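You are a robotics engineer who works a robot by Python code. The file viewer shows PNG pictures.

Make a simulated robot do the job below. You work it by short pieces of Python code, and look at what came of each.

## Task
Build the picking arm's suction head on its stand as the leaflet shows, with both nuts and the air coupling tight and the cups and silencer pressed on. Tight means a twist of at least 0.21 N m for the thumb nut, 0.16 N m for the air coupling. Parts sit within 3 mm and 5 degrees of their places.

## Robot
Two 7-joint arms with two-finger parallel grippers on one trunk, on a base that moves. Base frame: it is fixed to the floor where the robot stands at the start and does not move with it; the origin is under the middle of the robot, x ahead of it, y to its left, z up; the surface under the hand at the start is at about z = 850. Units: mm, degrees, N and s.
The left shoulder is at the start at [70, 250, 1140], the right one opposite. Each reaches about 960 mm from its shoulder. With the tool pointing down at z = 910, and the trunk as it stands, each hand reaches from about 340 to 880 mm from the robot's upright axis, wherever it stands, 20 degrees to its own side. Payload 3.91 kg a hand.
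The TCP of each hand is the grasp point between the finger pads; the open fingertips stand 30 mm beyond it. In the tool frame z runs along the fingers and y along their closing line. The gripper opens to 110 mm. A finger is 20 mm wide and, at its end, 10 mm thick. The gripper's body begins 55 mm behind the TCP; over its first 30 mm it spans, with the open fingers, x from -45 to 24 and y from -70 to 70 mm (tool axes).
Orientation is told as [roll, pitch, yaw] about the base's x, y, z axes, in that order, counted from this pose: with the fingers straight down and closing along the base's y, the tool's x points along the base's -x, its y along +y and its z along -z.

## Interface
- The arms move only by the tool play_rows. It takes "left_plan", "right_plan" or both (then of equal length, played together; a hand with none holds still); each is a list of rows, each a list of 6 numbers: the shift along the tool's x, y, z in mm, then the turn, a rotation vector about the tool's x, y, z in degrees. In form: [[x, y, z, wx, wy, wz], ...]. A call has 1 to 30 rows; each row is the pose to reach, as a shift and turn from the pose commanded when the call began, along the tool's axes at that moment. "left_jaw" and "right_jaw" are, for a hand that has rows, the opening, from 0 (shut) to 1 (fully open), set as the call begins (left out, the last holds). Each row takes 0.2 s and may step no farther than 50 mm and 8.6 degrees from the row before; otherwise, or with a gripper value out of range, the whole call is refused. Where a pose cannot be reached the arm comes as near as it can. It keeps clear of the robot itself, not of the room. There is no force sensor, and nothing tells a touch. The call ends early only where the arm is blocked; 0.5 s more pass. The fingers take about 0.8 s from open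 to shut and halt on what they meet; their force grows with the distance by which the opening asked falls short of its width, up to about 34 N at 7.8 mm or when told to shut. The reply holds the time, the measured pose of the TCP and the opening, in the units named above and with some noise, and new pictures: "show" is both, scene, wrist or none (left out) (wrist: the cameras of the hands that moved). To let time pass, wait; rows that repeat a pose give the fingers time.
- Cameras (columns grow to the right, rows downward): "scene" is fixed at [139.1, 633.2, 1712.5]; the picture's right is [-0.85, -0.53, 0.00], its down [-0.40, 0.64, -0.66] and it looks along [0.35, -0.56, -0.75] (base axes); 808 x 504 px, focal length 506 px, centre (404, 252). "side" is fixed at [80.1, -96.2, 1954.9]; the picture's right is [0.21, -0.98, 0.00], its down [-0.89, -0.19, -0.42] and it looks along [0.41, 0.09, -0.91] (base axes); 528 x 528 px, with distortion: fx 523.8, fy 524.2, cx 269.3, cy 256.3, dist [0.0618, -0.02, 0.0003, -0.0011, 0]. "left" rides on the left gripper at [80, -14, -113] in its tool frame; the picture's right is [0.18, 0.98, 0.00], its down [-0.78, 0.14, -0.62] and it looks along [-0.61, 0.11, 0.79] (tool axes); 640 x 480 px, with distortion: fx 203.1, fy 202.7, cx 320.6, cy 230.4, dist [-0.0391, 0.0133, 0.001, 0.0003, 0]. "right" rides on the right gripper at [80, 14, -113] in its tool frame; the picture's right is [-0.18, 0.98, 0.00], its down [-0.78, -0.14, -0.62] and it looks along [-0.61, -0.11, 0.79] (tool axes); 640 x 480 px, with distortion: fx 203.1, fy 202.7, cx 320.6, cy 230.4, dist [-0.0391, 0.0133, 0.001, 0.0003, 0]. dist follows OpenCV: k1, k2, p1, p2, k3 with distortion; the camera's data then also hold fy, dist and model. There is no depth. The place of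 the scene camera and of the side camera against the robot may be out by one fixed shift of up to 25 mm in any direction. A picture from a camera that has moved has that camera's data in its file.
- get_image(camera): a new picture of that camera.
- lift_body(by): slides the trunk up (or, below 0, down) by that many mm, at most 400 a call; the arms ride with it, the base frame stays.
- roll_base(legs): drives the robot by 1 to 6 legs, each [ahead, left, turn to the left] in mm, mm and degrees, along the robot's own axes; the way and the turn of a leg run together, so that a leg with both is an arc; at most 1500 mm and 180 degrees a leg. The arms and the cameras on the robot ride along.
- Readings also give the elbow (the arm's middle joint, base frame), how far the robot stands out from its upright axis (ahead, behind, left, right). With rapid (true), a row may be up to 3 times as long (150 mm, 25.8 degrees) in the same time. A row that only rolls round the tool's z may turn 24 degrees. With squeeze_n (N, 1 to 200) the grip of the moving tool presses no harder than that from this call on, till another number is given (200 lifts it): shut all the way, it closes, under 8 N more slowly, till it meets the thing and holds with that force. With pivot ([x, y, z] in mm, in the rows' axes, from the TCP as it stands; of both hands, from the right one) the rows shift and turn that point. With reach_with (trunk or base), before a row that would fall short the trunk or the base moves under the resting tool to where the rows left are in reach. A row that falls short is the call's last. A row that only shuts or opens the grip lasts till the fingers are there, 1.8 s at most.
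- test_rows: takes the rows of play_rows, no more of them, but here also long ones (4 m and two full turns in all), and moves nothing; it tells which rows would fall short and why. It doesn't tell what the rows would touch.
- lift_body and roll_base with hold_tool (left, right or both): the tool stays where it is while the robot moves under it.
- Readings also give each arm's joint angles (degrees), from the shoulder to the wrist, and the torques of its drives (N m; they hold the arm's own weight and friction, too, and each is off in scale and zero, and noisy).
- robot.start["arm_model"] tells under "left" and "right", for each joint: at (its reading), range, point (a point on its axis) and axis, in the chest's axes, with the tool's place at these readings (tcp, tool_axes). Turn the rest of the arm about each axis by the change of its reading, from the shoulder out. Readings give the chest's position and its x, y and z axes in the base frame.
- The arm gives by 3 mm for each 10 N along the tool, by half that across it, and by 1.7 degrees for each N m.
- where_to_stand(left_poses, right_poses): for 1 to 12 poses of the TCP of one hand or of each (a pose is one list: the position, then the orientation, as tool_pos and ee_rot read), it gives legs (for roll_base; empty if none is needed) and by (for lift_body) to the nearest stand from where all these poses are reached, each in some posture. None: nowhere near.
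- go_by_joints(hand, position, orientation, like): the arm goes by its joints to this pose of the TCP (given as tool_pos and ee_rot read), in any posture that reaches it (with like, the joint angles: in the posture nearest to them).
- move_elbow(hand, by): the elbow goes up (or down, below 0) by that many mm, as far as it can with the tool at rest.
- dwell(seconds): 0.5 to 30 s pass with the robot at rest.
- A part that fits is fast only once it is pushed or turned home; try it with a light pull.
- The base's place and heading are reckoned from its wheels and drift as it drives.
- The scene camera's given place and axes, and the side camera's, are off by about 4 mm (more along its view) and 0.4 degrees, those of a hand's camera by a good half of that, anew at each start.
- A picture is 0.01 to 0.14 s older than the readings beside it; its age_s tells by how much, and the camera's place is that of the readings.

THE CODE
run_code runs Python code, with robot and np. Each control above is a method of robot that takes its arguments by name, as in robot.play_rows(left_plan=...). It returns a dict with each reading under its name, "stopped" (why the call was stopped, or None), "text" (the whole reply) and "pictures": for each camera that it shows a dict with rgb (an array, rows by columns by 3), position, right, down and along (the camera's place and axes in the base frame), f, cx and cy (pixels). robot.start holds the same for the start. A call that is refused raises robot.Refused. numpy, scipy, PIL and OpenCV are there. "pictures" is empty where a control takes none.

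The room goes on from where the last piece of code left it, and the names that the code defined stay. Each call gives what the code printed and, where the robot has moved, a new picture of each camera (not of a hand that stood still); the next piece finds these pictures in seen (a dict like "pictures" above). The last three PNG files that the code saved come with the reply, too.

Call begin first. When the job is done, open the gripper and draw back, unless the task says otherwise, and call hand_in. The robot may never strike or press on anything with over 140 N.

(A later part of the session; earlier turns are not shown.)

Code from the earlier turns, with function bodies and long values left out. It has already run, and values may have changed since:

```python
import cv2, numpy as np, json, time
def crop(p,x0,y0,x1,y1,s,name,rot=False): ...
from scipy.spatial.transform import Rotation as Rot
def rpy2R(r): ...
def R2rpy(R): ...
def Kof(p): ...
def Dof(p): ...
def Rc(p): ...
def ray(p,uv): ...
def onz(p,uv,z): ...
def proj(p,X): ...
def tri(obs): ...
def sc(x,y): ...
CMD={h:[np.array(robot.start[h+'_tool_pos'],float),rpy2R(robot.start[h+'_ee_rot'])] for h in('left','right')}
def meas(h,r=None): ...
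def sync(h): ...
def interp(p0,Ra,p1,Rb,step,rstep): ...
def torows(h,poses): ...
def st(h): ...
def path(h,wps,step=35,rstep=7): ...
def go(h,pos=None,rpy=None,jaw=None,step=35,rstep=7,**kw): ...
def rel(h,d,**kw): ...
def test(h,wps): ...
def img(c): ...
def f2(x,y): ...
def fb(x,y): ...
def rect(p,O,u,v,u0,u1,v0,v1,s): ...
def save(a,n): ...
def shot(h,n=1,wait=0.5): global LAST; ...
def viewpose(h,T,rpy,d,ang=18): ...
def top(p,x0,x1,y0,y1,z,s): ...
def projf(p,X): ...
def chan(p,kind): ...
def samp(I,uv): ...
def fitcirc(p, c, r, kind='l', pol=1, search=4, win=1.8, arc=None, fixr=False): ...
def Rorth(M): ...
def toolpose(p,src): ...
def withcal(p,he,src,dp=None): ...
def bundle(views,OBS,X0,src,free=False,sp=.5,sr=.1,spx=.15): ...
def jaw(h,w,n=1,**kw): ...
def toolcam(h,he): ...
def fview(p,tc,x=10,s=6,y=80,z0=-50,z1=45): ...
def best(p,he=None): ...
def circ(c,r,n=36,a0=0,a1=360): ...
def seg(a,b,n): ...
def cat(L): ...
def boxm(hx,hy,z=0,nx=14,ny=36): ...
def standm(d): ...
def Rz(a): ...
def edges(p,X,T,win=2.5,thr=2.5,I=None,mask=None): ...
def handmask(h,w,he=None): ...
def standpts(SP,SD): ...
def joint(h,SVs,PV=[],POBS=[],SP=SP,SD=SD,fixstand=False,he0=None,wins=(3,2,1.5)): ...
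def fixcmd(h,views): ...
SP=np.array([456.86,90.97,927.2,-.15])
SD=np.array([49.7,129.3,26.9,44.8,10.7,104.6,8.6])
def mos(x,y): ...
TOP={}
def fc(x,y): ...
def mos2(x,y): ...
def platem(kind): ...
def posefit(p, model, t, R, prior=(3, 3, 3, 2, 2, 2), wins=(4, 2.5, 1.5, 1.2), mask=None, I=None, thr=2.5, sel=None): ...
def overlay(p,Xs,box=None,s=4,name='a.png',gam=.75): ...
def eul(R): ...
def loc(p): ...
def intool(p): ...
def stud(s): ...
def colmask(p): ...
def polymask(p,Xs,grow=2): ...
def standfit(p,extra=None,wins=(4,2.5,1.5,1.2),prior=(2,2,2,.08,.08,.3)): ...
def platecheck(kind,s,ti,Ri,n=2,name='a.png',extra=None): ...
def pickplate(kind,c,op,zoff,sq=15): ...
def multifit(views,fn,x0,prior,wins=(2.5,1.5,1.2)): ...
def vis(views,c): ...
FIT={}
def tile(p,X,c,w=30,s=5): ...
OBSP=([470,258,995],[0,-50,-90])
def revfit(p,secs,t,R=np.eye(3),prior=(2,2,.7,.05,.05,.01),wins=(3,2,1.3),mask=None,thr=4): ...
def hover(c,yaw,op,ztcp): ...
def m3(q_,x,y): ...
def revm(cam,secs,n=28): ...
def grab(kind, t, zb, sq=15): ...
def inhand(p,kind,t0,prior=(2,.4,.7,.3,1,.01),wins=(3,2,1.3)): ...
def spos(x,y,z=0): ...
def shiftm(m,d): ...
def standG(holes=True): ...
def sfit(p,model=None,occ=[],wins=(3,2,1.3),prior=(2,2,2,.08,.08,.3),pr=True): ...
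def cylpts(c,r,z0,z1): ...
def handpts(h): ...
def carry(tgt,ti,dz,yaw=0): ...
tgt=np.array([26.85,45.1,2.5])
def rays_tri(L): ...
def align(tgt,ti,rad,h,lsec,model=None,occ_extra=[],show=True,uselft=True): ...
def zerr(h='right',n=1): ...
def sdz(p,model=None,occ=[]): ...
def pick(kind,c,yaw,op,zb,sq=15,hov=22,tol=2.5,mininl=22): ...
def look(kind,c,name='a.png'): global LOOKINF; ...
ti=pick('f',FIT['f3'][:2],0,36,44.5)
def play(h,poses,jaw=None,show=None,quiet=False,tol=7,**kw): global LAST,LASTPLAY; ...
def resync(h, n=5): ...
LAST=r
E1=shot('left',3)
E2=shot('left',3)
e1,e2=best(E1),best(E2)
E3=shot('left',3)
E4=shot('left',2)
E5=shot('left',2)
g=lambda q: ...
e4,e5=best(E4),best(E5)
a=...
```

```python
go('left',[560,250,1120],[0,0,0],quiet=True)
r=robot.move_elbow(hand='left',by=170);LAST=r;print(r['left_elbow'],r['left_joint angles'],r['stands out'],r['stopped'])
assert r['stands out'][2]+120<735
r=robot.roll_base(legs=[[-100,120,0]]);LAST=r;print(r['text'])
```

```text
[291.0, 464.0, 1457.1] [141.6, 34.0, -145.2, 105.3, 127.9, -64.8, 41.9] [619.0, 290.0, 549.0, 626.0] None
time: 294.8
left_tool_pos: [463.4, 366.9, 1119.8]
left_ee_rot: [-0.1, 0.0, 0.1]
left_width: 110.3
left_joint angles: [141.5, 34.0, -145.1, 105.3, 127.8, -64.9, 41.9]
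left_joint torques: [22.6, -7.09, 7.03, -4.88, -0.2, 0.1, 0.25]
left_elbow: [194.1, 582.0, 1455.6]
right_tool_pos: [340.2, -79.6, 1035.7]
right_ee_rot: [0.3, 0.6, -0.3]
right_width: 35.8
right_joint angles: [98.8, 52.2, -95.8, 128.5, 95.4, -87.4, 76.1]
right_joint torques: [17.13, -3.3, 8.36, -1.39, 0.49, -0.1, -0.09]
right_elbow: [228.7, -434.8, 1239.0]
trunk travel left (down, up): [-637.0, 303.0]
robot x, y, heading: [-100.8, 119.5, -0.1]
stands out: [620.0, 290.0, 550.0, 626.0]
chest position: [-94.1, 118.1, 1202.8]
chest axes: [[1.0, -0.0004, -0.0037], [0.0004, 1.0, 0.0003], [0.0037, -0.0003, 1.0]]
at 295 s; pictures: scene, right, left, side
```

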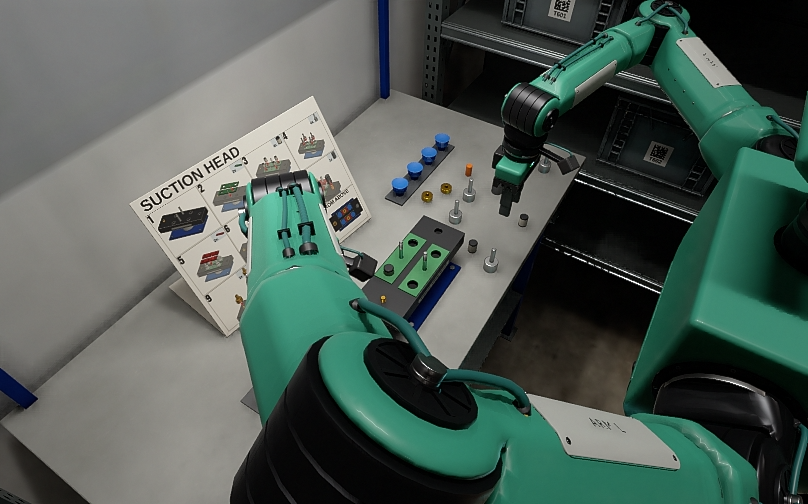

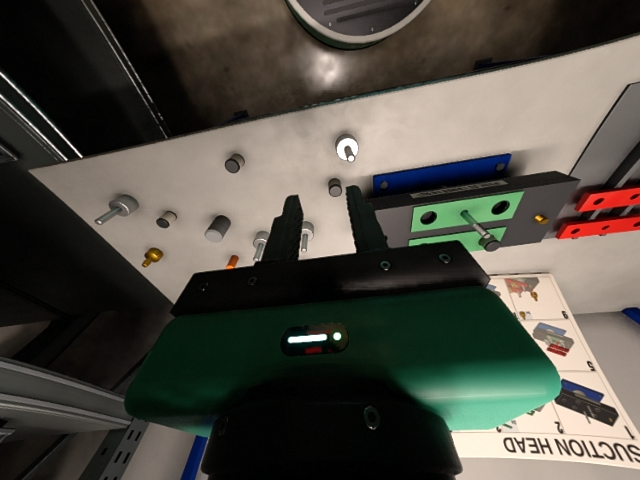

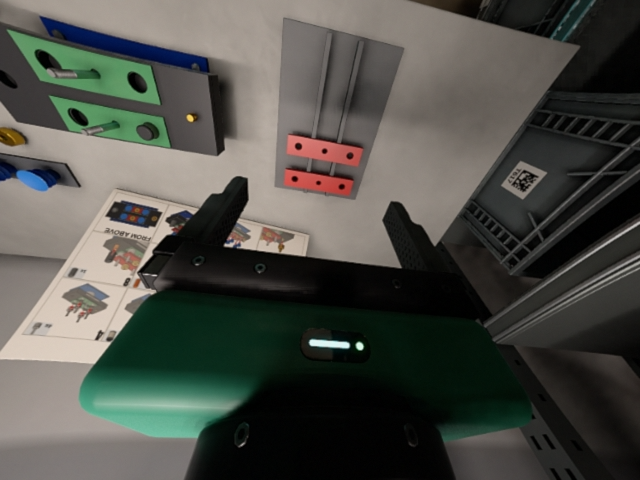

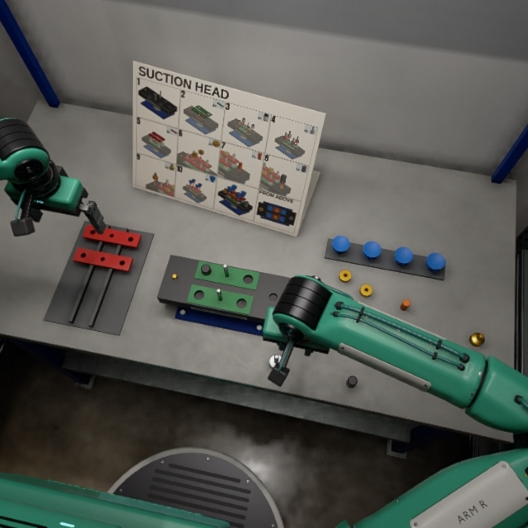

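```python
def margin(h):
    by=LAST['robot x, y, heading'][1];so=LAST['stands out']
    return 760-(by+so[2]) if h=='left' else by-so[3]+570
play0=play
def guard(h):
    global LAST
    k=0
    while margin(h)<28:
        assert k<3 and margin(h)>3,('elbow near rack',margin(h),LAST[h+'_elbow'],LAST[h+'_joint angles'])
        LAST=robot.move_elbow(hand=h,by=35);k+=1;print('  elbow up ->',LAST[h+'_elbow'],'margin',round(margin(h)),LAST['stopped'])
        assert not LAST['stopped']
def play(h,poses,jaw=None,show=None,quiet=False,**kw):
    i=0
    while i<len(poses):
        lim=max(25,1.3*(margin(h)-10));p0,Ra=CMD[h];j=i+1
        while j<len(poses) and j-i<30 and np.linalg.norm((poses[j][0]-190*poses[j][1][:,2])-(p0-190*Ra[:,2]))<lim: j+=1
        r=play0(h,poses[i:j],jaw=jaw,quiet=True,**kw);i=j
        guard(h)
    if not quiet: st(h);print('     elbow',LAST[h+'_elbow'],'margin',round(margin(h)),LAST[h+'_joint angles'])
    return r
r=robot.move_elbow(hand='right',by=150);LAST=r;print(r['right_elbow'],r['right_joint angles'],r['stands out'],r['stopped'])
sync('right');sync('left')
RV2=[]
for pos,rpy in [([470,60,1045],[0,0,0]),([475,80,1040],[0,0,45]),([465,100,1040],[0,0,90]),([480,110,1035],[0,0,0]),([460,60,1040],[0,0,-45]),([480,40,1030],[0,0,0])]:
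    go('right',pos,rpy);RV2.append(shot('right',2))
fixcmd('right',RV2)
Ts=[]
for p in RV2:
    q=best(p);t,R,inf=posefit(q,standG(),SP[:3],Rz(SP[3]),prior=(6,6,2,.08,.08,1),mask=handmask('right',p['w']),wins=(7,4,2,1.3),thr=4);print(t-SP[:3],eul(R),inf['n'],inf['inl']);Ts.append([*t,eul(R)[2]])
overlay(q,[inf['X']],s=3);
```

```text
[213.2, -388.5, 1388.8] [130.1, 42.4, -132.7, 128.5, 106.7, -62.9, 71.2] [620.0, 290.0, 550.0, 593.0] None
r t 298.5 pos [ 472.6   61.3 1044.5] rpy [-0.1  0.2 -0.2] err [ 2.6  1.3 -0.5] [-0.1  0.2 -0.2] w 35.8
     elbow [320.4, -257.2, 1351.9] margin 235 [115.1, 21.1, -117.4, 98.6, 111.8, -70.3, 68.2]
r t 301.0 pos [ 475.1   80.7 1039.2] rpy [ 0.2 -0.3 44.8] err [ 0.1  0.7 -0.8] [ 0.35 -0.07 -0.2 ] w 35.8
     elbow [333.4, -252.6, 1327.3] margin 243 [110.6, 20.1, -112.3, 96.7, 108.0, -73.3, 25.3]
r t 303.2 pos [ 466.4   99.8 1038.6] rpy [ 0.2  0.  90.4] err [ 1.4 -0.2 -1.4] [-0.   0.2  0.4] w 35.8
     elbow [339.8, -240.1, 1310.1] margin 256 [107.6, 18.8, -107.8, 96.7, 105.6, -76.5, -17.0]
r t 306.7 pos [ 480.6  110.5 1032.5] rpy [-0.2  0.1 -0.1] err [ 0.6  0.5 -2.5] [-0.2  0.1 -0.1] w 35.8
     elbow [335.3, -208.2, 1347.5] margin 283 [112.9, 14.1, -116.6, 92.8, 112.4, -69.8, 69.5]
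r t 309.0 pos [ 460.1   59.8 1039.5] rpy [ -0.1  -0.1 -45.2] err [ 0.1 -0.2 -0.5] [-0.14  0.   -0.2 ] w 35.8
     elbow [310.5, -244.4, 1384.6] margin 248 [119.7, 19.0, -123.7, 101.0, 115.5, -64.5, 112.9]
r t 311.3 pos [ 481.    40.1 1029.6] rpy [0.  0.3 0.2] err [ 1.   0.1 -0.4] [-0.   0.3  0.2] w 35.8
     elbow [319.5, -269.7, 1345.5] margin 219 [113.9, 23.0, -118.8, 98.4, 110.3, -69.2, 65.7]
right rot [0.01 0.1  0.  ] shift at hand [ 0.84  0.76 -1.31] sd [0.62 0.46 0.19]
[ 0.91 -0.77 -0.09] [ 0.09  0.07 -0.12] 312 198
[ 0.54 -0.4  -0.43] [-0.1  -0.04 -0.15] 285 192
[ 0.35  0.01 -0.51] [-0.06  0.04 -0.17] 244 144
[ 1.08 -0.33 -0.1 ] [ 0.12 -0.02 -0.14] 311 180
[ 0.57 -0.85 -0.58] [ 0.06 -0.06 -0.29] 274 171
[ 0.4  -0.65 -0.55] [-0.08  0.03 -0.24] 315 176
at 312 s; pictures: scene, right, side, a.png
```

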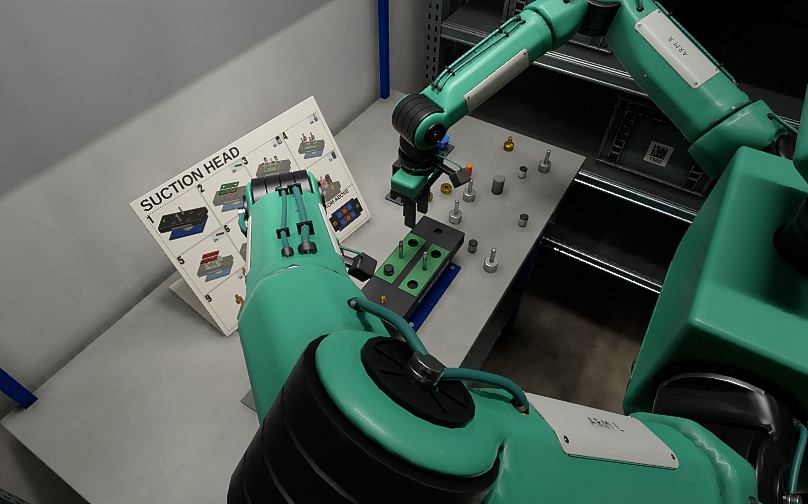

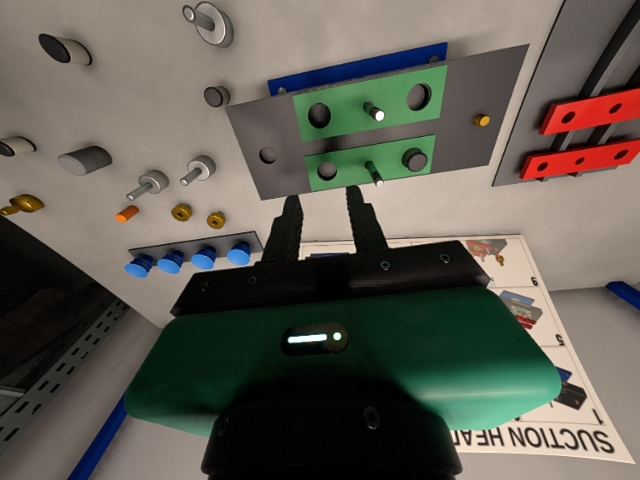

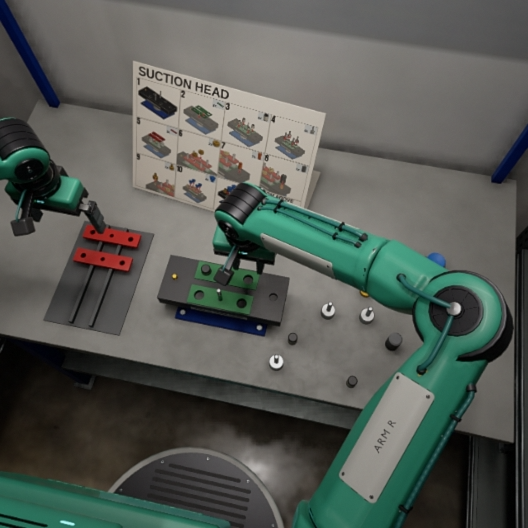

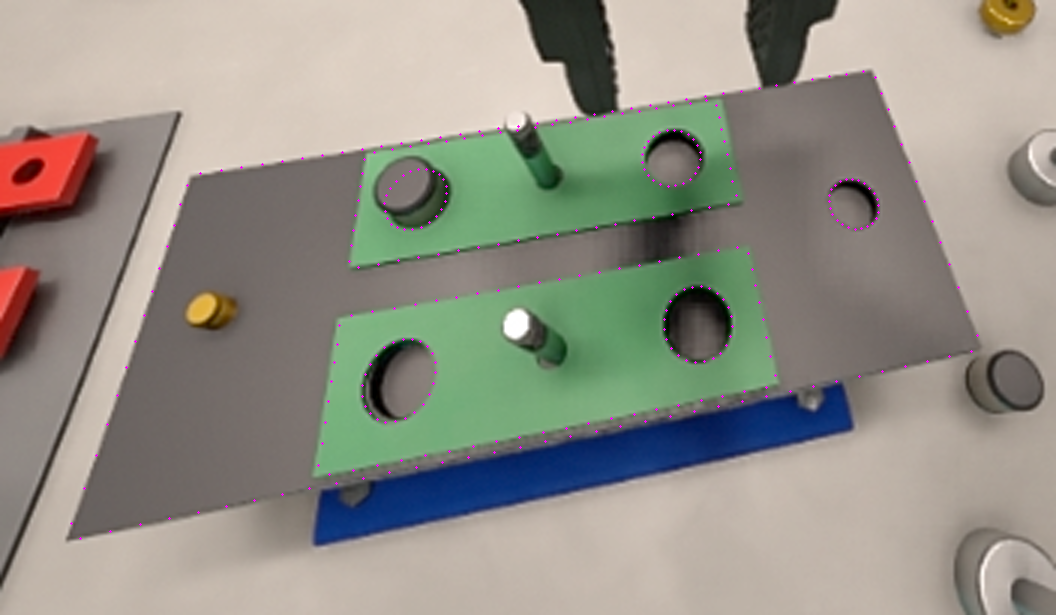

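```python
DS=np.array([.6,-.5,0]);SP[:3]+=DS+[0,0,-.4]
for k in FIT: FIT[k][:2]+=DS[:2]
for k in TOP: TOP[k]=TOP[k]+DS
go('left',[470,340,1060],OBSP[1]);go('left',*OBSP)
resync('left');go('left',*OBSP)
ti=pick('f',FIT['f3'][:2],0,36,44.5)
assert 18<LAST['right_width']<21
print(LAST['right_elbow'],margin('right'))
tgt=np.array([26.85,-44.5,2.5])
carry(spos(*tgt),ti,5)
d,dr=align(tgt,ti,9.9,26,[(9.9,.5,14,0,1)])
```

```text
Traceback (most recent call last):
  File "code46", line 5, in <module>
    go('left',[470,340,1060],OBSP[1]);go('left',*OBSP)
    ~~^^^^^^^^^^^^^^^^^^^^^^^^^^^^^^^
  File "code3", line 39, in go
    return play(h,path(h,[(pos,rpy)],step,rstep),jaw=jaw,**kw)
  File "code45", line 19, in play
    guard(h)
    ~~~~~^^^
  File "code45", line 10, in guard
    assert k<3 and margin(h)>3,('elbow near rack',margin(h),LAST[h+'_elbow'],LAST[h+'_joint angles'])
           ^^^^^^^^^^^^^^^^^^^
AssertionError: ('elbow near rack', -26.399999999999977, [166.7, 703.5, 1299.5], [118.4, 58.9, -117.0, 112.0, 113.1, -55.7, -0.4])
at 314 s; pictures: scene, left, side
```

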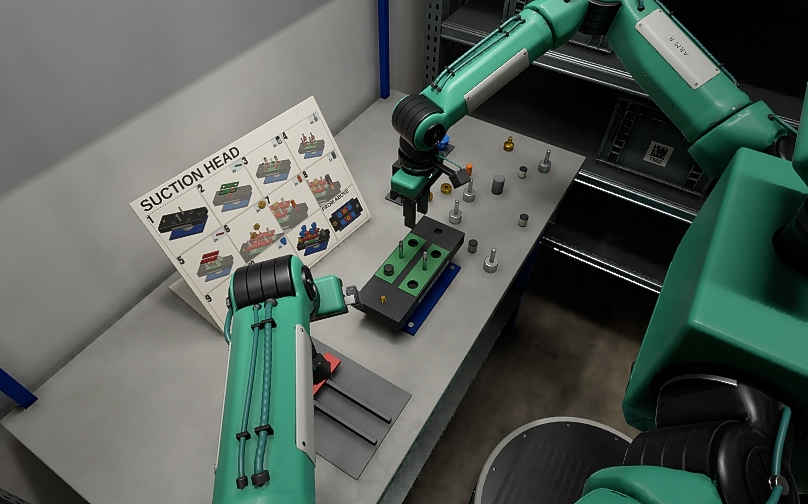

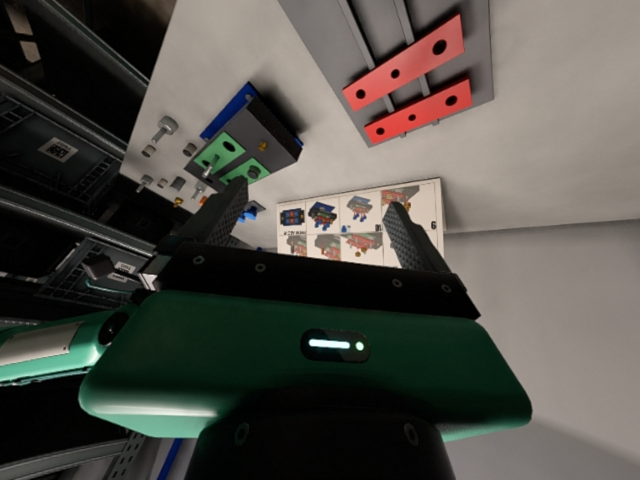

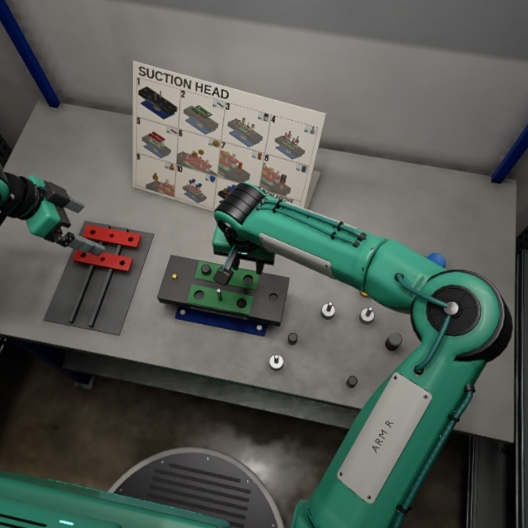

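```python
print(LASTPLAY['text']);st('left')
for i in range(3):
    r=robot.dwell(seconds=.5);LAST=r;st('left');print(r['left_joint torques'],r['left_elbow'])
for i in range(4):
    p_,R_=CMD['left']
    play0('left',[(p_+[12,-25,0],R_)]);print(LAST['left_elbow'],margin('left'),LAST['left_joint torques'],LAST['left_joint angles'])
```

```text
time: 313.8
left_tool_pos: [466.3, 355.0, 1088.0]
left_ee_rot: [-11.8, -26.3, -42.7]
left_width: 110.3
left_joint angles: [118.4, 58.9, -117.0, 112.0, 113.1, -55.7, -0.4]
left_joint torques: [21.19, -7.38, 8.65, -0.64, -0.22, 0.74, 0.24]
left_elbow: [166.7, 703.5, 1299.5]
right_tool_pos: [480.8, 40.5, 1029.2]
right_ee_rot: [0.0, 0.3, 0.1]
right_width: 35.8
right_joint angles: [114.6, 22.7, -119.7, 98.4, 111.1, -68.6, 65.5]
right_joint torques: [23.68, -1.43, 9.23, -3.12, 0.43, -0.07, 0.06]
right_elbow: [318.1, -269.3, 1349.3]
left joints allow a turn about the tool's z of: [170.0, -180.0]
trunk travel left (down, up): [-637.0, 303.0]
robot x, y, heading: [-100.6, 119.4, -0.1]
stands out: [633.0, 290.0, 667.0, 467.0]
chest position: [-94.0, 120.4, 1201.2]
chest axes: [[1.0, -0.0006, -0.0039], [0.0006, 1.0, -0.0011], [0.0039, 0.0011, 1.0]]
l t 313.8 pos [ 466.3  355.  1088. ] rpy [-11.8 -26.3 -42.7] err [-0.57  2.54  0.  ] [0.03 0.11 0.09] w 110.3
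l t 314.3 pos [ 466.1  354.  1087.2] rpy [-11.9 -26.4 -42.7] err [-0.77  1.54 -0.8 ] [-0.1   0.1   0.05] w 110.3
[20.91, -7.11, 9.16, -1.17, -0.12, 0.55, 0.16] [172.3, 700.6, 1299.1]
l t 314.8 pos [ 466.1  353.9 1087.2] rpy [-11.9 -26.3 -42.7] err [-0.77  1.44 -0.8 ] [-0.03  0.18  0.05] w 110.3
[21.8, -7.23, 9.37, -1.79, -0.18, 0.63, 0.16] [169.9, 701.0, 1298.7]
l t 315.3 pos [ 466.1  353.9 1087.3] rpy [-11.9 -26.3 -42.7] err [-0.77  1.44 -0.7 ] [-0.03  0.18  0.05] w 110.3
[20.87, -6.59, 9.83, -1.42, -0.22, 0.62, 0.21] [169.9, 701.0, 1298.7]
l t 316.5 pos [ 477.6  329.2 1087.5] rpy [-11.9 -26.3 -42.7] err [-1.27  1.74 -0.5 ] [-0.03  0.18  0.05] w 110.3
[194.2, 686.5, 1308.3] -9.399999999999977 [22.49, -6.06, 9.28, -1.35, -0.29, 0.59, 0.28] [117.7, 54.6, -117.1, 110.4, 113.2, -53.7, 1.6]
l t 317.3 pos [ 488.9  303.5 1087.7] rpy [-11.8 -26.3 -42.6] err [-1.97  1.04 -0.3 ] [0.03 0.11 0.19] w 110.3
[213.7, 669.3, 1315.8] 7.7000000000000455 [22.92, -5.31, 9.4, -1.35, -0.23, 0.72, 0.15] [116.5, 50.8, -116.0, 108.6, 113.0, -52.7, 3.8]
l t 318.1 pos [ 500.6  279.1 1087.5] rpy [-11.8 -26.3 -42.7] err [-2.27  1.64 -0.5 ] [0.03 0.11 0.09] w 110.3
[234.3, 645.9, 1321.4] 28.600000000000023 [23.41, -4.51, 10.28, -1.76, -0.23, 0.68, 0.1] [116.3, 46.5, -116.3, 106.4, 113.6, -51.3, 5.2]
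l t 319.0 pos [ 512.9  254.8 1087.5] rpy [-11.8 -26.3 -42.7] err [-1.97  2.34 -0.5 ] [0.03 0.11 0.09] w 110.3
[250.4, 627.7, 1324.6] 49.60000000000002 [25.27, -4.17, 10.02, -1.96, -0.29, 0.73, 0.24] [115.0, 42.6, -115.1, 103.8, 113.5, -50.7, 6.8]
at 319 s; pictures: scene, left, side
```

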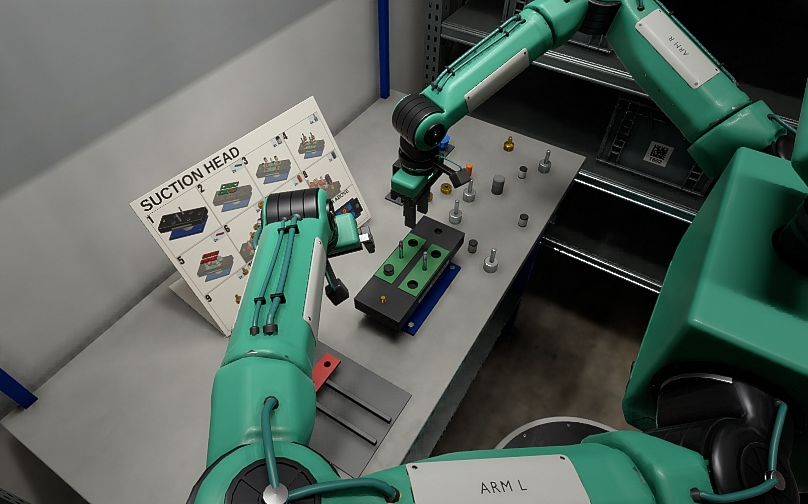

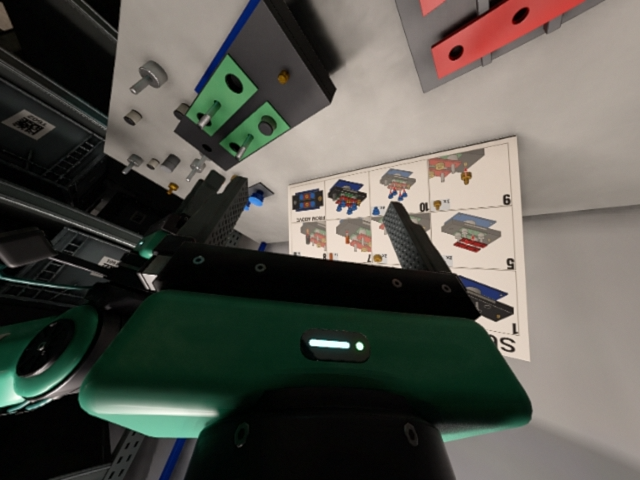

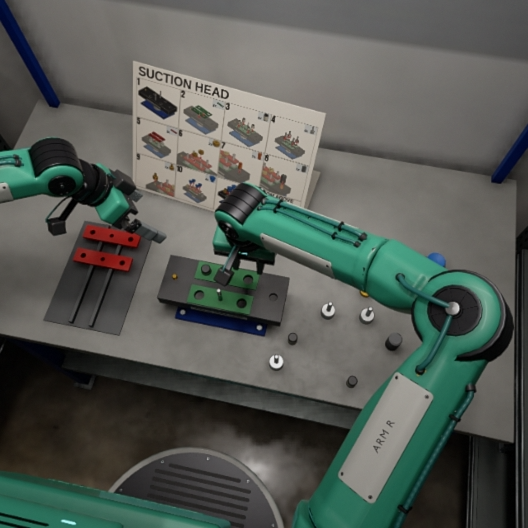

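```python
def guard(h):
    global LAST
    k=0
    while margin(h)<35 and k<2:
        assert margin(h)>3,('elbow near rack',margin(h),LAST[h+'_elbow'],LAST[h+'_joint angles'])
        LAST=robot.move_elbow(hand=h,by=30);k+=1;print('  elbow up ->',LAST[h+'_elbow'],'margin',round(margin(h)),LAST['stopped'])
        assert not LAST['stopped']
    assert margin(h)>18,('elbow near rack',margin(h),LAST[h+'_elbow'],LAST[h+'_joint angles'])
def play(h,poses,jaw=None,show=None,quiet=False,**kw):
    i=0
    while i<len(poses):
        lim=max(15,.9*(margin(h)-15));p0,Ra=CMD[h];j=i+1
        def mot(k): return np.linalg.norm((poses[k][0]-190*poses[k][1][:,2])-(p0-190*Ra[:,2]))+1.2*np.degrees(Rot.from_matrix(Ra.T@poses[k][1]).magnitude())+3*(k-i)
        while j<len(poses) and j-i<30 and mot(j)<lim: j+=1
        r=play0(h,poses[i:j],jaw=jaw,quiet=True,**kw);i=j
        guard(h)
    if not quiet: st(h);print('     elbow',LAST[h+'_elbow'],'margin',round(margin(h)),LAST[h+'_joint angles'])
    return r
OBSP=([548,272,1000],[0,-50,-115])
go('left',[570,230,1100],[0,-40,-90],step=20,rstep=5)
go('left',[560,265,1050],OBSP[1],step=20,rstep=5)
go('left',*OBSP,step=15)
resync('left');go('left',*OBSP)
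```

```text
l t 324.5 pos [ 568.5  231.4 1099.5] rpy [ -0.3 -40.  -89.8] err [-1.5  1.4 -0.5] [-0.    0.23  0.01] w 110.3
     elbow [289.8, 605.6, 1256.0] margin 77 [100.0, 38.8, -98.6, 85.2, 128.8, -61.2, -52.8]
l t 327.1 pos [ 559.1  266.6 1049. ] rpy [   0.3  -50.  -115.4] err [-0.9  1.6 -1. ] [-0.08 -0.17 -0.17] w 110.3
     elbow [301.1, 594.8, 1189.9] margin 92 [87.5, 37.2, -90.5, 72.4, 138.4, -80.4, -85.8]
l t 328.3 pos [ 546.4  274.8 1000. ] rpy [   0.4  -50.  -115.5] err [-1.6  2.8  0. ] [-0.11 -0.23 -0.19] w 110.3
     elbow [292.9, 603.8, 1170.5] margin 82 [83.6, 38.8, -91.6, 74.4, 136.9, -77.2, -88.6]
left rot [0.11 0.05 0.1 ] shift at hand [ 0.15 -0.48 -0.11] sd [0.21 0.11 0.51]
l t 335.3 pos [ 549.1  272.2 1000.1] rpy [   0.3  -49.9 -115.3] err [1.1 0.2 0.1] [ 0.01 -0.22 -0.07] w 110.3
     elbow [296.3, 600.7, 1172.4] margin 84 [84.0, 38.4, -92.2, 73.9, 137.4, -77.1, -88.8]
at 335 s; pictures: scene, left, side
```

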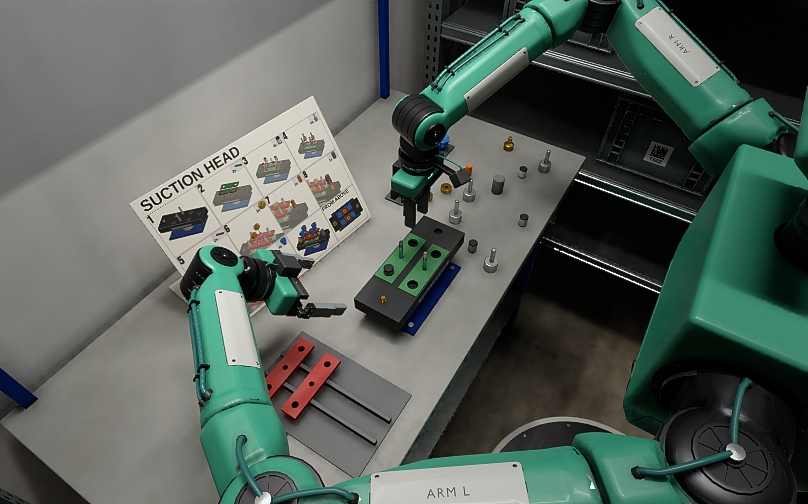

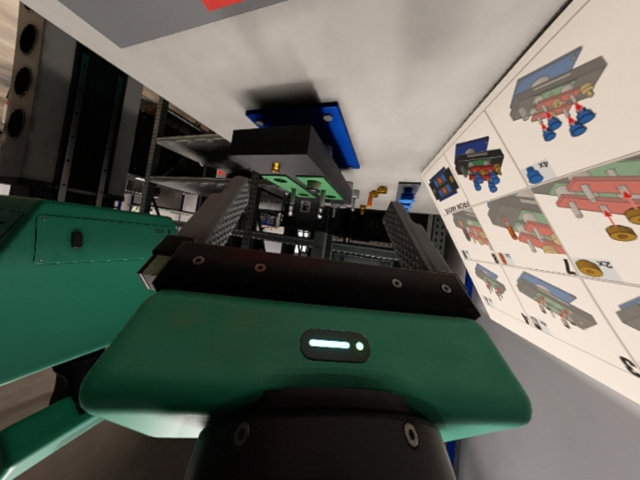

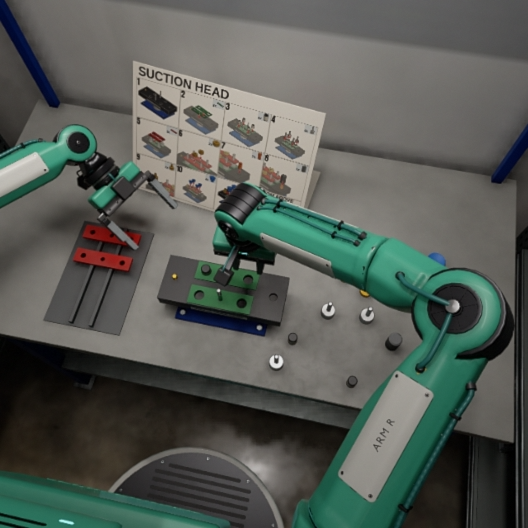

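```python
ti=pick('f',FIT['f3'][:2],0,36,44.5)
assert 18<LAST['right_width']<21
print(LAST['right_elbow'],margin('right'),LAST['right_joint angles'])
tgt=np.array([26.85,-44.5,2.5])
carry(spos(*tgt),ti,5)
d,dr=align(tgt,ti,9.9,26,[(9.9,.5,14,0,1)])
```

```text
elbow up -> [140.3, -469.3, 1333.7] margin 18 None
  elbow up -> [141.0, -458.2, 1357.7] margin 26 None
Traceback (most recent call last):
  File "code28", line 15, in hover
    go('right',[c[0],c[1],z],[0,0,yaw],jaw=op,quiet=True)
    ~~^^^^^^^^^^^^^^^^^^^^^^^^^^^^^^^^^^^^^^^^^^^^^^^^^^^
  File "code3", line 39, in go
    return play(h,path(h,[(pos,rpy)],step,rstep),jaw=jaw,**kw)
  File "code48", line 17, in play
    guard(h)
    ~~~~~^^^
  File "code48", line 6, in guard
    assert margin(h)>3,('elbow near rack',margin(h),LAST[h+'_elbow'],LAST[h+'_joint angles'])
           ^^^^^^^^^^^
AssertionError: ('elbow near rack', -0.6000000000000227, [108.1, -486.0, 1323.8], [134.8, 65.2, -137.3, 129.5, 100.0, -74.9, 55.5])
at 343 s; pictures: scene, right, side
```

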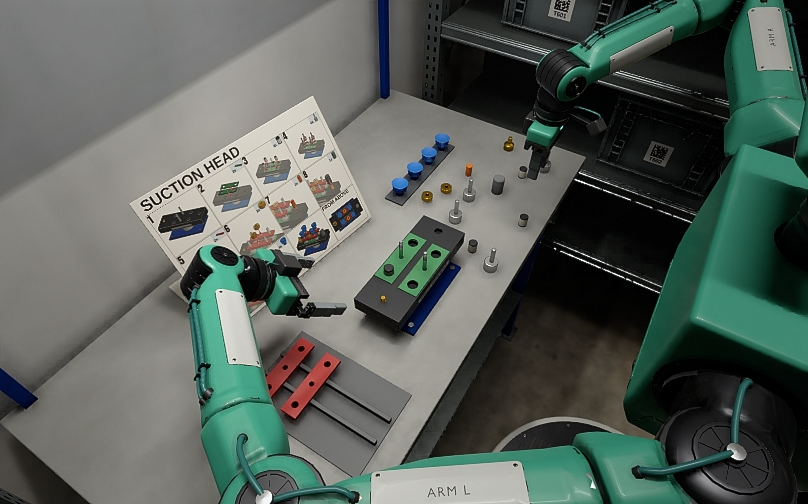

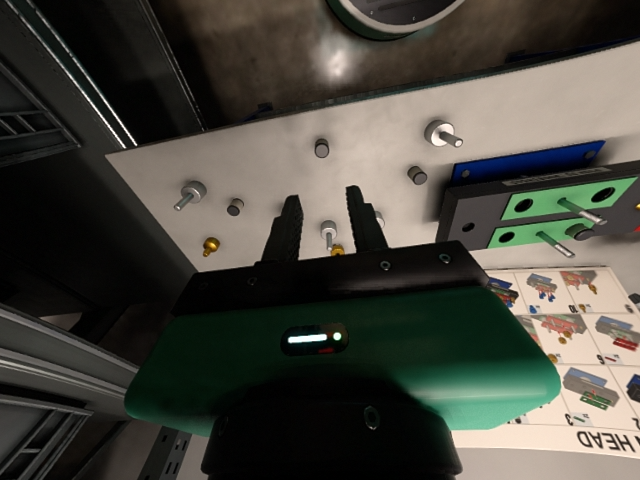

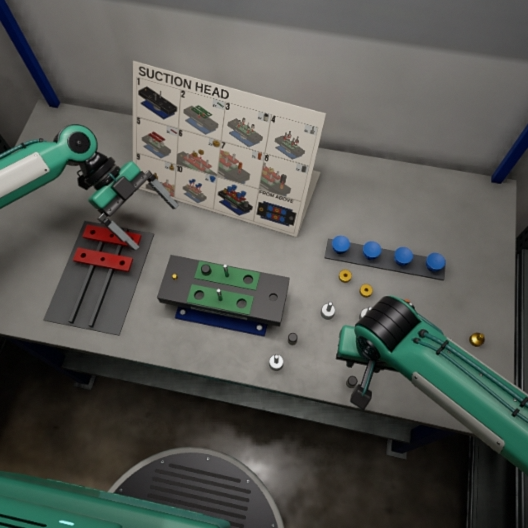

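```python
for i in range(4):
    p_,R_=CMD['right']
    play0('right',[(p_+[28,25,0],R_)]);print(LAST['right_elbow'],margin('right'))
OBSP=([578,255,1000],[0,-50,-125])
go('left',*OBSP,step=15,rstep=4)
assert margin('left')>110
r=robot.roll_base(legs=[[0,85,0]],hold_tool='both');LAST=r;print(r['text']);print(margin('left'),margin('right'))
```

```text
r t 343.2 pos [ 361.3 -178.4 1040.3] rpy [-0.1 -0.1  0.1] err [-1.08 -0.19  0.3 ] [-0.1 -0.1  0.1] w 35.8
[148.5, -474.8, 1317.8] 15.399999999999977
r t 343.9 pos [ 389.8 -153.8 1039.8] rpy [-0.1 -0.2  0.1] err [-0.58 -0.59 -0.2 ] [-0.1 -0.2  0.1] w 35.8
[183.6, -449.6, 1314.7] 36.39999999999998
r t 345.1 pos [ 419.8 -128.1 1041. ] rpy [ 0.1 -0.1  0.1] err [1.42 0.11 1.  ] [ 0.1 -0.1  0.1] w 35.8
[213.8, -428.2, 1323.3] 61.39999999999998
r t 345.8 pos [ 448.2 -104.6 1040.6] rpy [ 0.1 -0.1  0.1] err [ 1.82 -1.39  0.6 ] [ 0.1 -0.1  0.1] w 35.8
[238.7, -403.2, 1324.7] 85.39999999999998
l t 347.5 pos [577.4 254.  999.4] rpy [  -0.2  -50.2 -124.9] err [-0.6 -1.  -0.6] [-0.09  0.22 -0.05] w 110.3
     elbow [330.8, 545.1, 1166.6] margin 145 [83.6, 28.6, -91.1, 58.9, 137.2, -89.1, -97.8]
time: 349.7
left_tool_pos: [577.5, 253.7, 999.1]
left_ee_rot: [-0.3, -50.2, -124.9]
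left_width: 110.3
left_joint angles: [83.5, 20.8, -91.3, 57.2, 137.1, -84.5, -93.8]
left_joint torques: [31.14, -0.55, 8.58, 1.92, 0.37, 0.22, 0.14]
left_elbow: [353.7, 576.7, 1165.5]
right_tool_pos: [448.0, -104.3, 1040.7]
right_ee_rot: [0.1, -0.1, 0.1]
right_width: 35.8
right_joint angles: [117.0, 55.3, -121.0, 110.0, 101.2, -77.0, 49.3]
right_joint torques: [19.29, -6.55, 9.27, -2.35, 0.44, -0.17, 0.01]
right_elbow: [188.4, -365.4, 1311.4]
trunk travel left (down, up): [-645.0, 295.0]
robot x, y, heading: [-99.2, 203.9, -0.2]
stands out: [822.0, 290.0, 447.0, 653.0]
chest position: [-94.0, 204.1, 1210.5]
chest axes: [[1.0, -0.001, -0.0044], [0.001, 1.0, -0.0001], [0.0044, 0.0001, 1.0]]
109.10000000000002 120.89999999999998
at 350 s; pictures: scene, right, left, side
```

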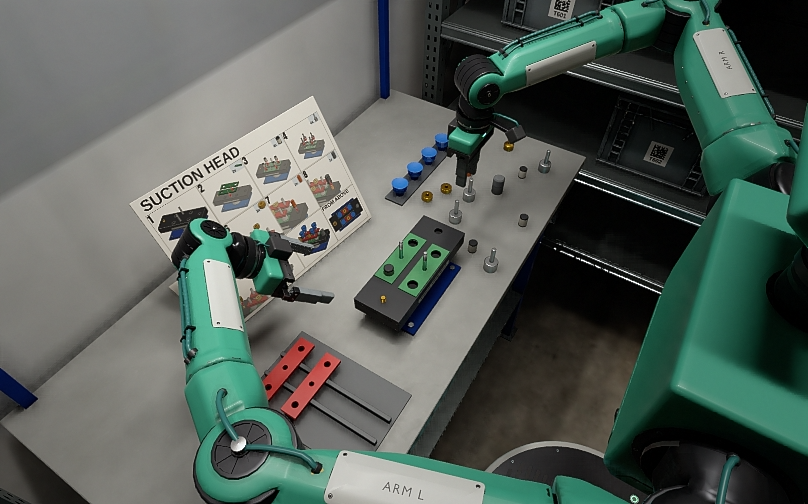

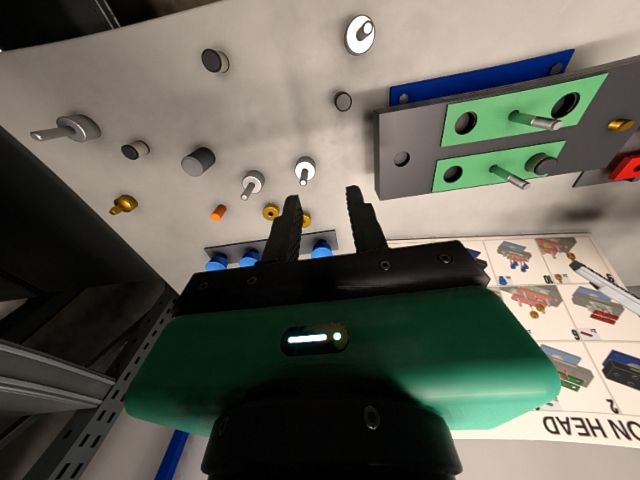

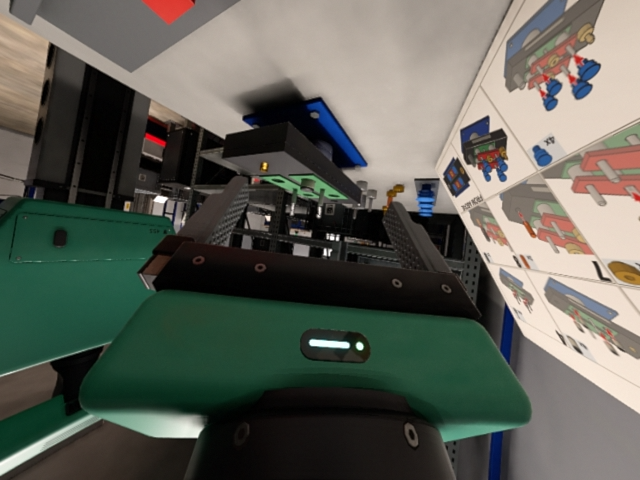

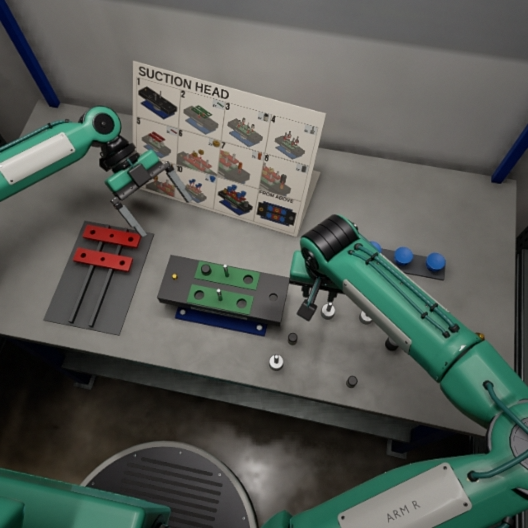

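```python
def relocal(model=None,z=1045):
    global DS
    sync('right');V=[]
    for pos,rpy in [([470,40,z],[0,0,0]),([475,70,z],[0,0,25]),([480,100,z-5],[0,0,0]),([460,60,z],[0,0,-25]),([485,40,z-10],[0,0,0])]:
        go('right',pos,rpy,quiet=True);V.append(shot('right',2))
    fixcmd('right',V);Ts=[]
    for p in V:
        q=best(p);t,R,inf=posefit(q,model or standG(),SP[:3],Rz(SP[3]),prior=(6,6,2,.08,.08,1),mask=handmask('right',p['w']),wins=(5,3,2,1.3),thr=4);print(t-SP[:3],eul(R),inf['n'],inf['inl']);Ts.append([*t,eul(R)[2]])
    new=np.mean(Ts,0);Rr=Rz(new[3]-SP[3])
    mv=lambda xy:(Rr@(np.array([xy[0],xy[1],0])-[SP[0],SP[1],0]))[:2]+new[:2]
    for k in FIT: FIT[k][:2]=mv(FIT[k])
    for k in TOP: TOP[k][:2]=mv(TOP[k])
    print('SP',SP,'->',new);SP[:]=new
relocal();resync('left')
ti=pick('f',FIT['f3'][:2],0,36,44.5)
assert 18<LAST['right_width']<21
print(LAST['right_elbow'],margin('right'),LAST['right_joint angles'])
tgt=np.array([26.85,-44.5,2.5])
carry(spos(*tgt),ti,5)
d,dr=align(tgt,ti,9.9,26,[(9.9,.5,14,0,1)])
```

```text
right rot [-0.03 -0.1   0.01] shift at hand [-1.88  1.49  0.14] sd [0.18 0.54 0.71]
[-0.36  0.17  0.21] [ 0.09  0.05 -0.18] 309 202
[-0.57  0.73 -0.42] [ 0.04  0.02 -0.03] 300 188
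[-0.33  0.07 -0.15] [ 0.07  0.   -0.19] 319 197
[-0.35  0.75 -0.56] [ 0.1  -0.01 -0.26] 306 192
[-0.58  0.96  0.27] [-0.07  0.02 -0.22] 321 190
SP [457.46  90.47 926.8   -0.15] -> [457.02  91.01 926.67  -0.17]
left rot [ 0.02 -0.02  0.09] shift at hand [ 0.74 -0.7  -0.19] sd [0.6  0.39 0.37]
look [ 333.05 -203.77  849.1 ] d [-0.78 -1.15  0.4 ] 44 40 [0.18 0.05 0.36] free-cmd [-0.03  0.55  0.57]
r t 379.5 pos [ 333.5 -205.7  893.4] rpy [ 0.2 -0.1  0.1] err [ 0.45 -1.93 -0.2 ] [ 0.2 -0.1  0.1] w 19.1
inhand [-0.57 -0.16 44.85] [ 0.23 -0.09 -0.  ] 36 24 [0.24 0.11 0.55] w 19.1
inhand [-0.81 -0.14 45.14] [0.26 0.03 0.  ] 39 32 [0.22 0.08 0.53] w 19.1
[55.3, -437.1, 1221.9] 53.700000000000045 [104.2, 80.0, -120.2, 123.6, 82.8, -74.9, 43.8]
  stand r d [0.62 0.64 0.21] [ 0.18  0.1  -0.21] 264 152 [0.02 0.04 0.05]
  stand l d [2.73 4.91 4.09] [ 0.   -0.01 -0.51] 238 170 [0.37 0.48 0.16]
  move: right [ 0.55  0.54 -4.98] left [ 2.08  0.55 -5.77] 28 19 both [ 1.35  0.35 -6.16]
r t 394.4 pos [482.2  45.2 979.5] rpy [ 0.1 -0.1  0.1] err [-0.85 -1.38  0.34] [ 0.1 -0.1  0.1] w 19.1
at 394 s; pictures: scene, right, side, c.png, a.png
```

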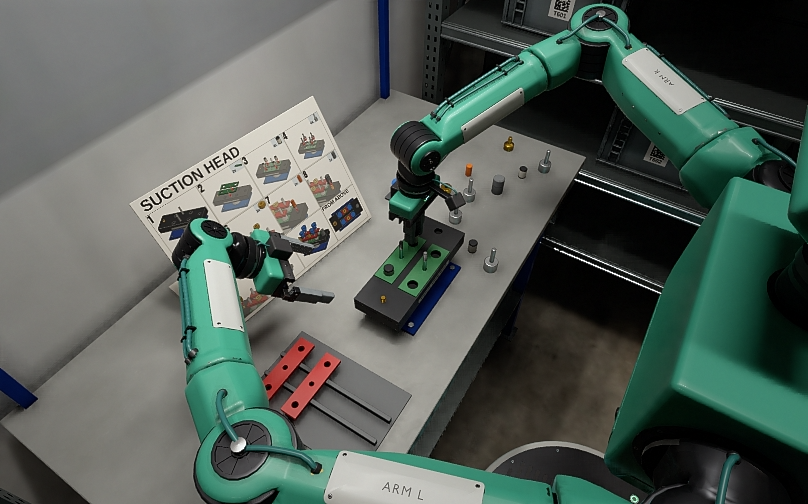

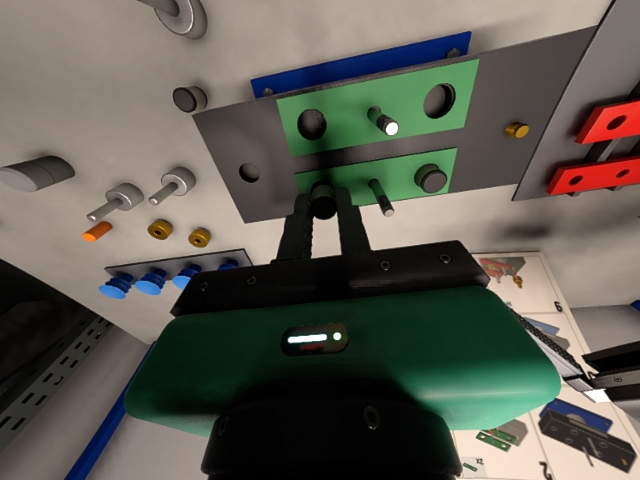

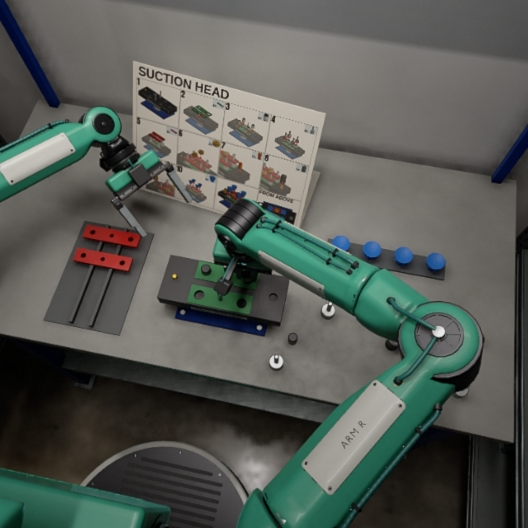

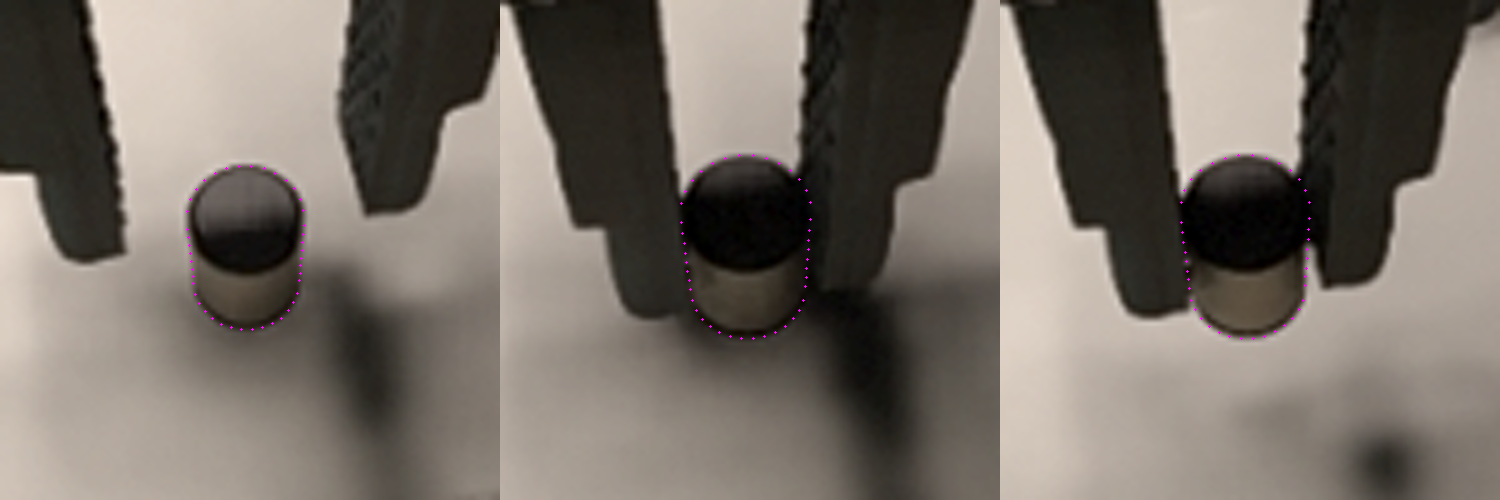

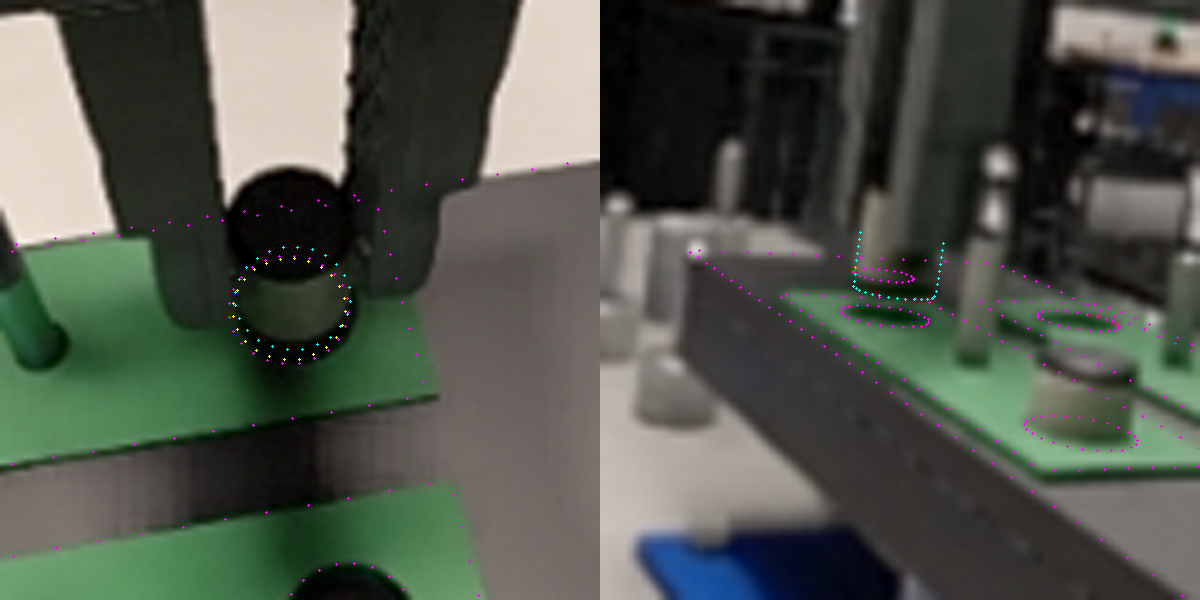

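```python
p=shot('right',3);tp,Rp=loc(p)['loc'];b=tp+Rp@ti
hx,hy,px,py,r_,ny,rn=SD
blockm=cat(boxm(hx,hy)+[circ([0,-ny,0],rn,24)])
q,t,R,inf=sfit(p,blockm,occ=[cylpts(b,10,0,26)],prior=(2,2,2,.15,.15,.3));Xs=[inf['X']]
m=handmask('right',p['w'])|polymask(q,[cylpts(b,10,0,26),cylpts(t+[26.9,45,0],10,0,17)])
for s in(-1,1):
    tg,Rg,inf2=posefit(q,platem('g'),t+[s*26.9,0,2.5],R,prior=(2,2,.5,.1,.1,2),mask=m);print(R.T@(tg-t),eul(R.T@Rg),inf2['n'],inf2['inl']);Xs.append(inf2['X'])
overlay(q,Xs,s=3.6);
print([p['meas'][0]-p['cmd'][0],eul(p['meas'][1]@p['cmd'][1].T),eul(toolpose(p,'cam')[1]@p['cmd'][1].T)])
```

```text
stand r d [0.   1.13 0.5 ] [-0.15 -0.05 -0.2 ] 113 84 [0.03 0.11 0.06]
[-26.67  -0.09   1.16] [ 0.09  0.09 -0.06] 165 127
[26.98 -2.    3.9 ] [ 0.04 -0.11 -0.23] 87 67
[array([-0.85, -1.38,  0.34]), array([ 0.1, -0.1,  0.1]), array([ 0.13, -0.1 ,  0.1 ])]
at 395 s; pictures: scene, side, a.png
```

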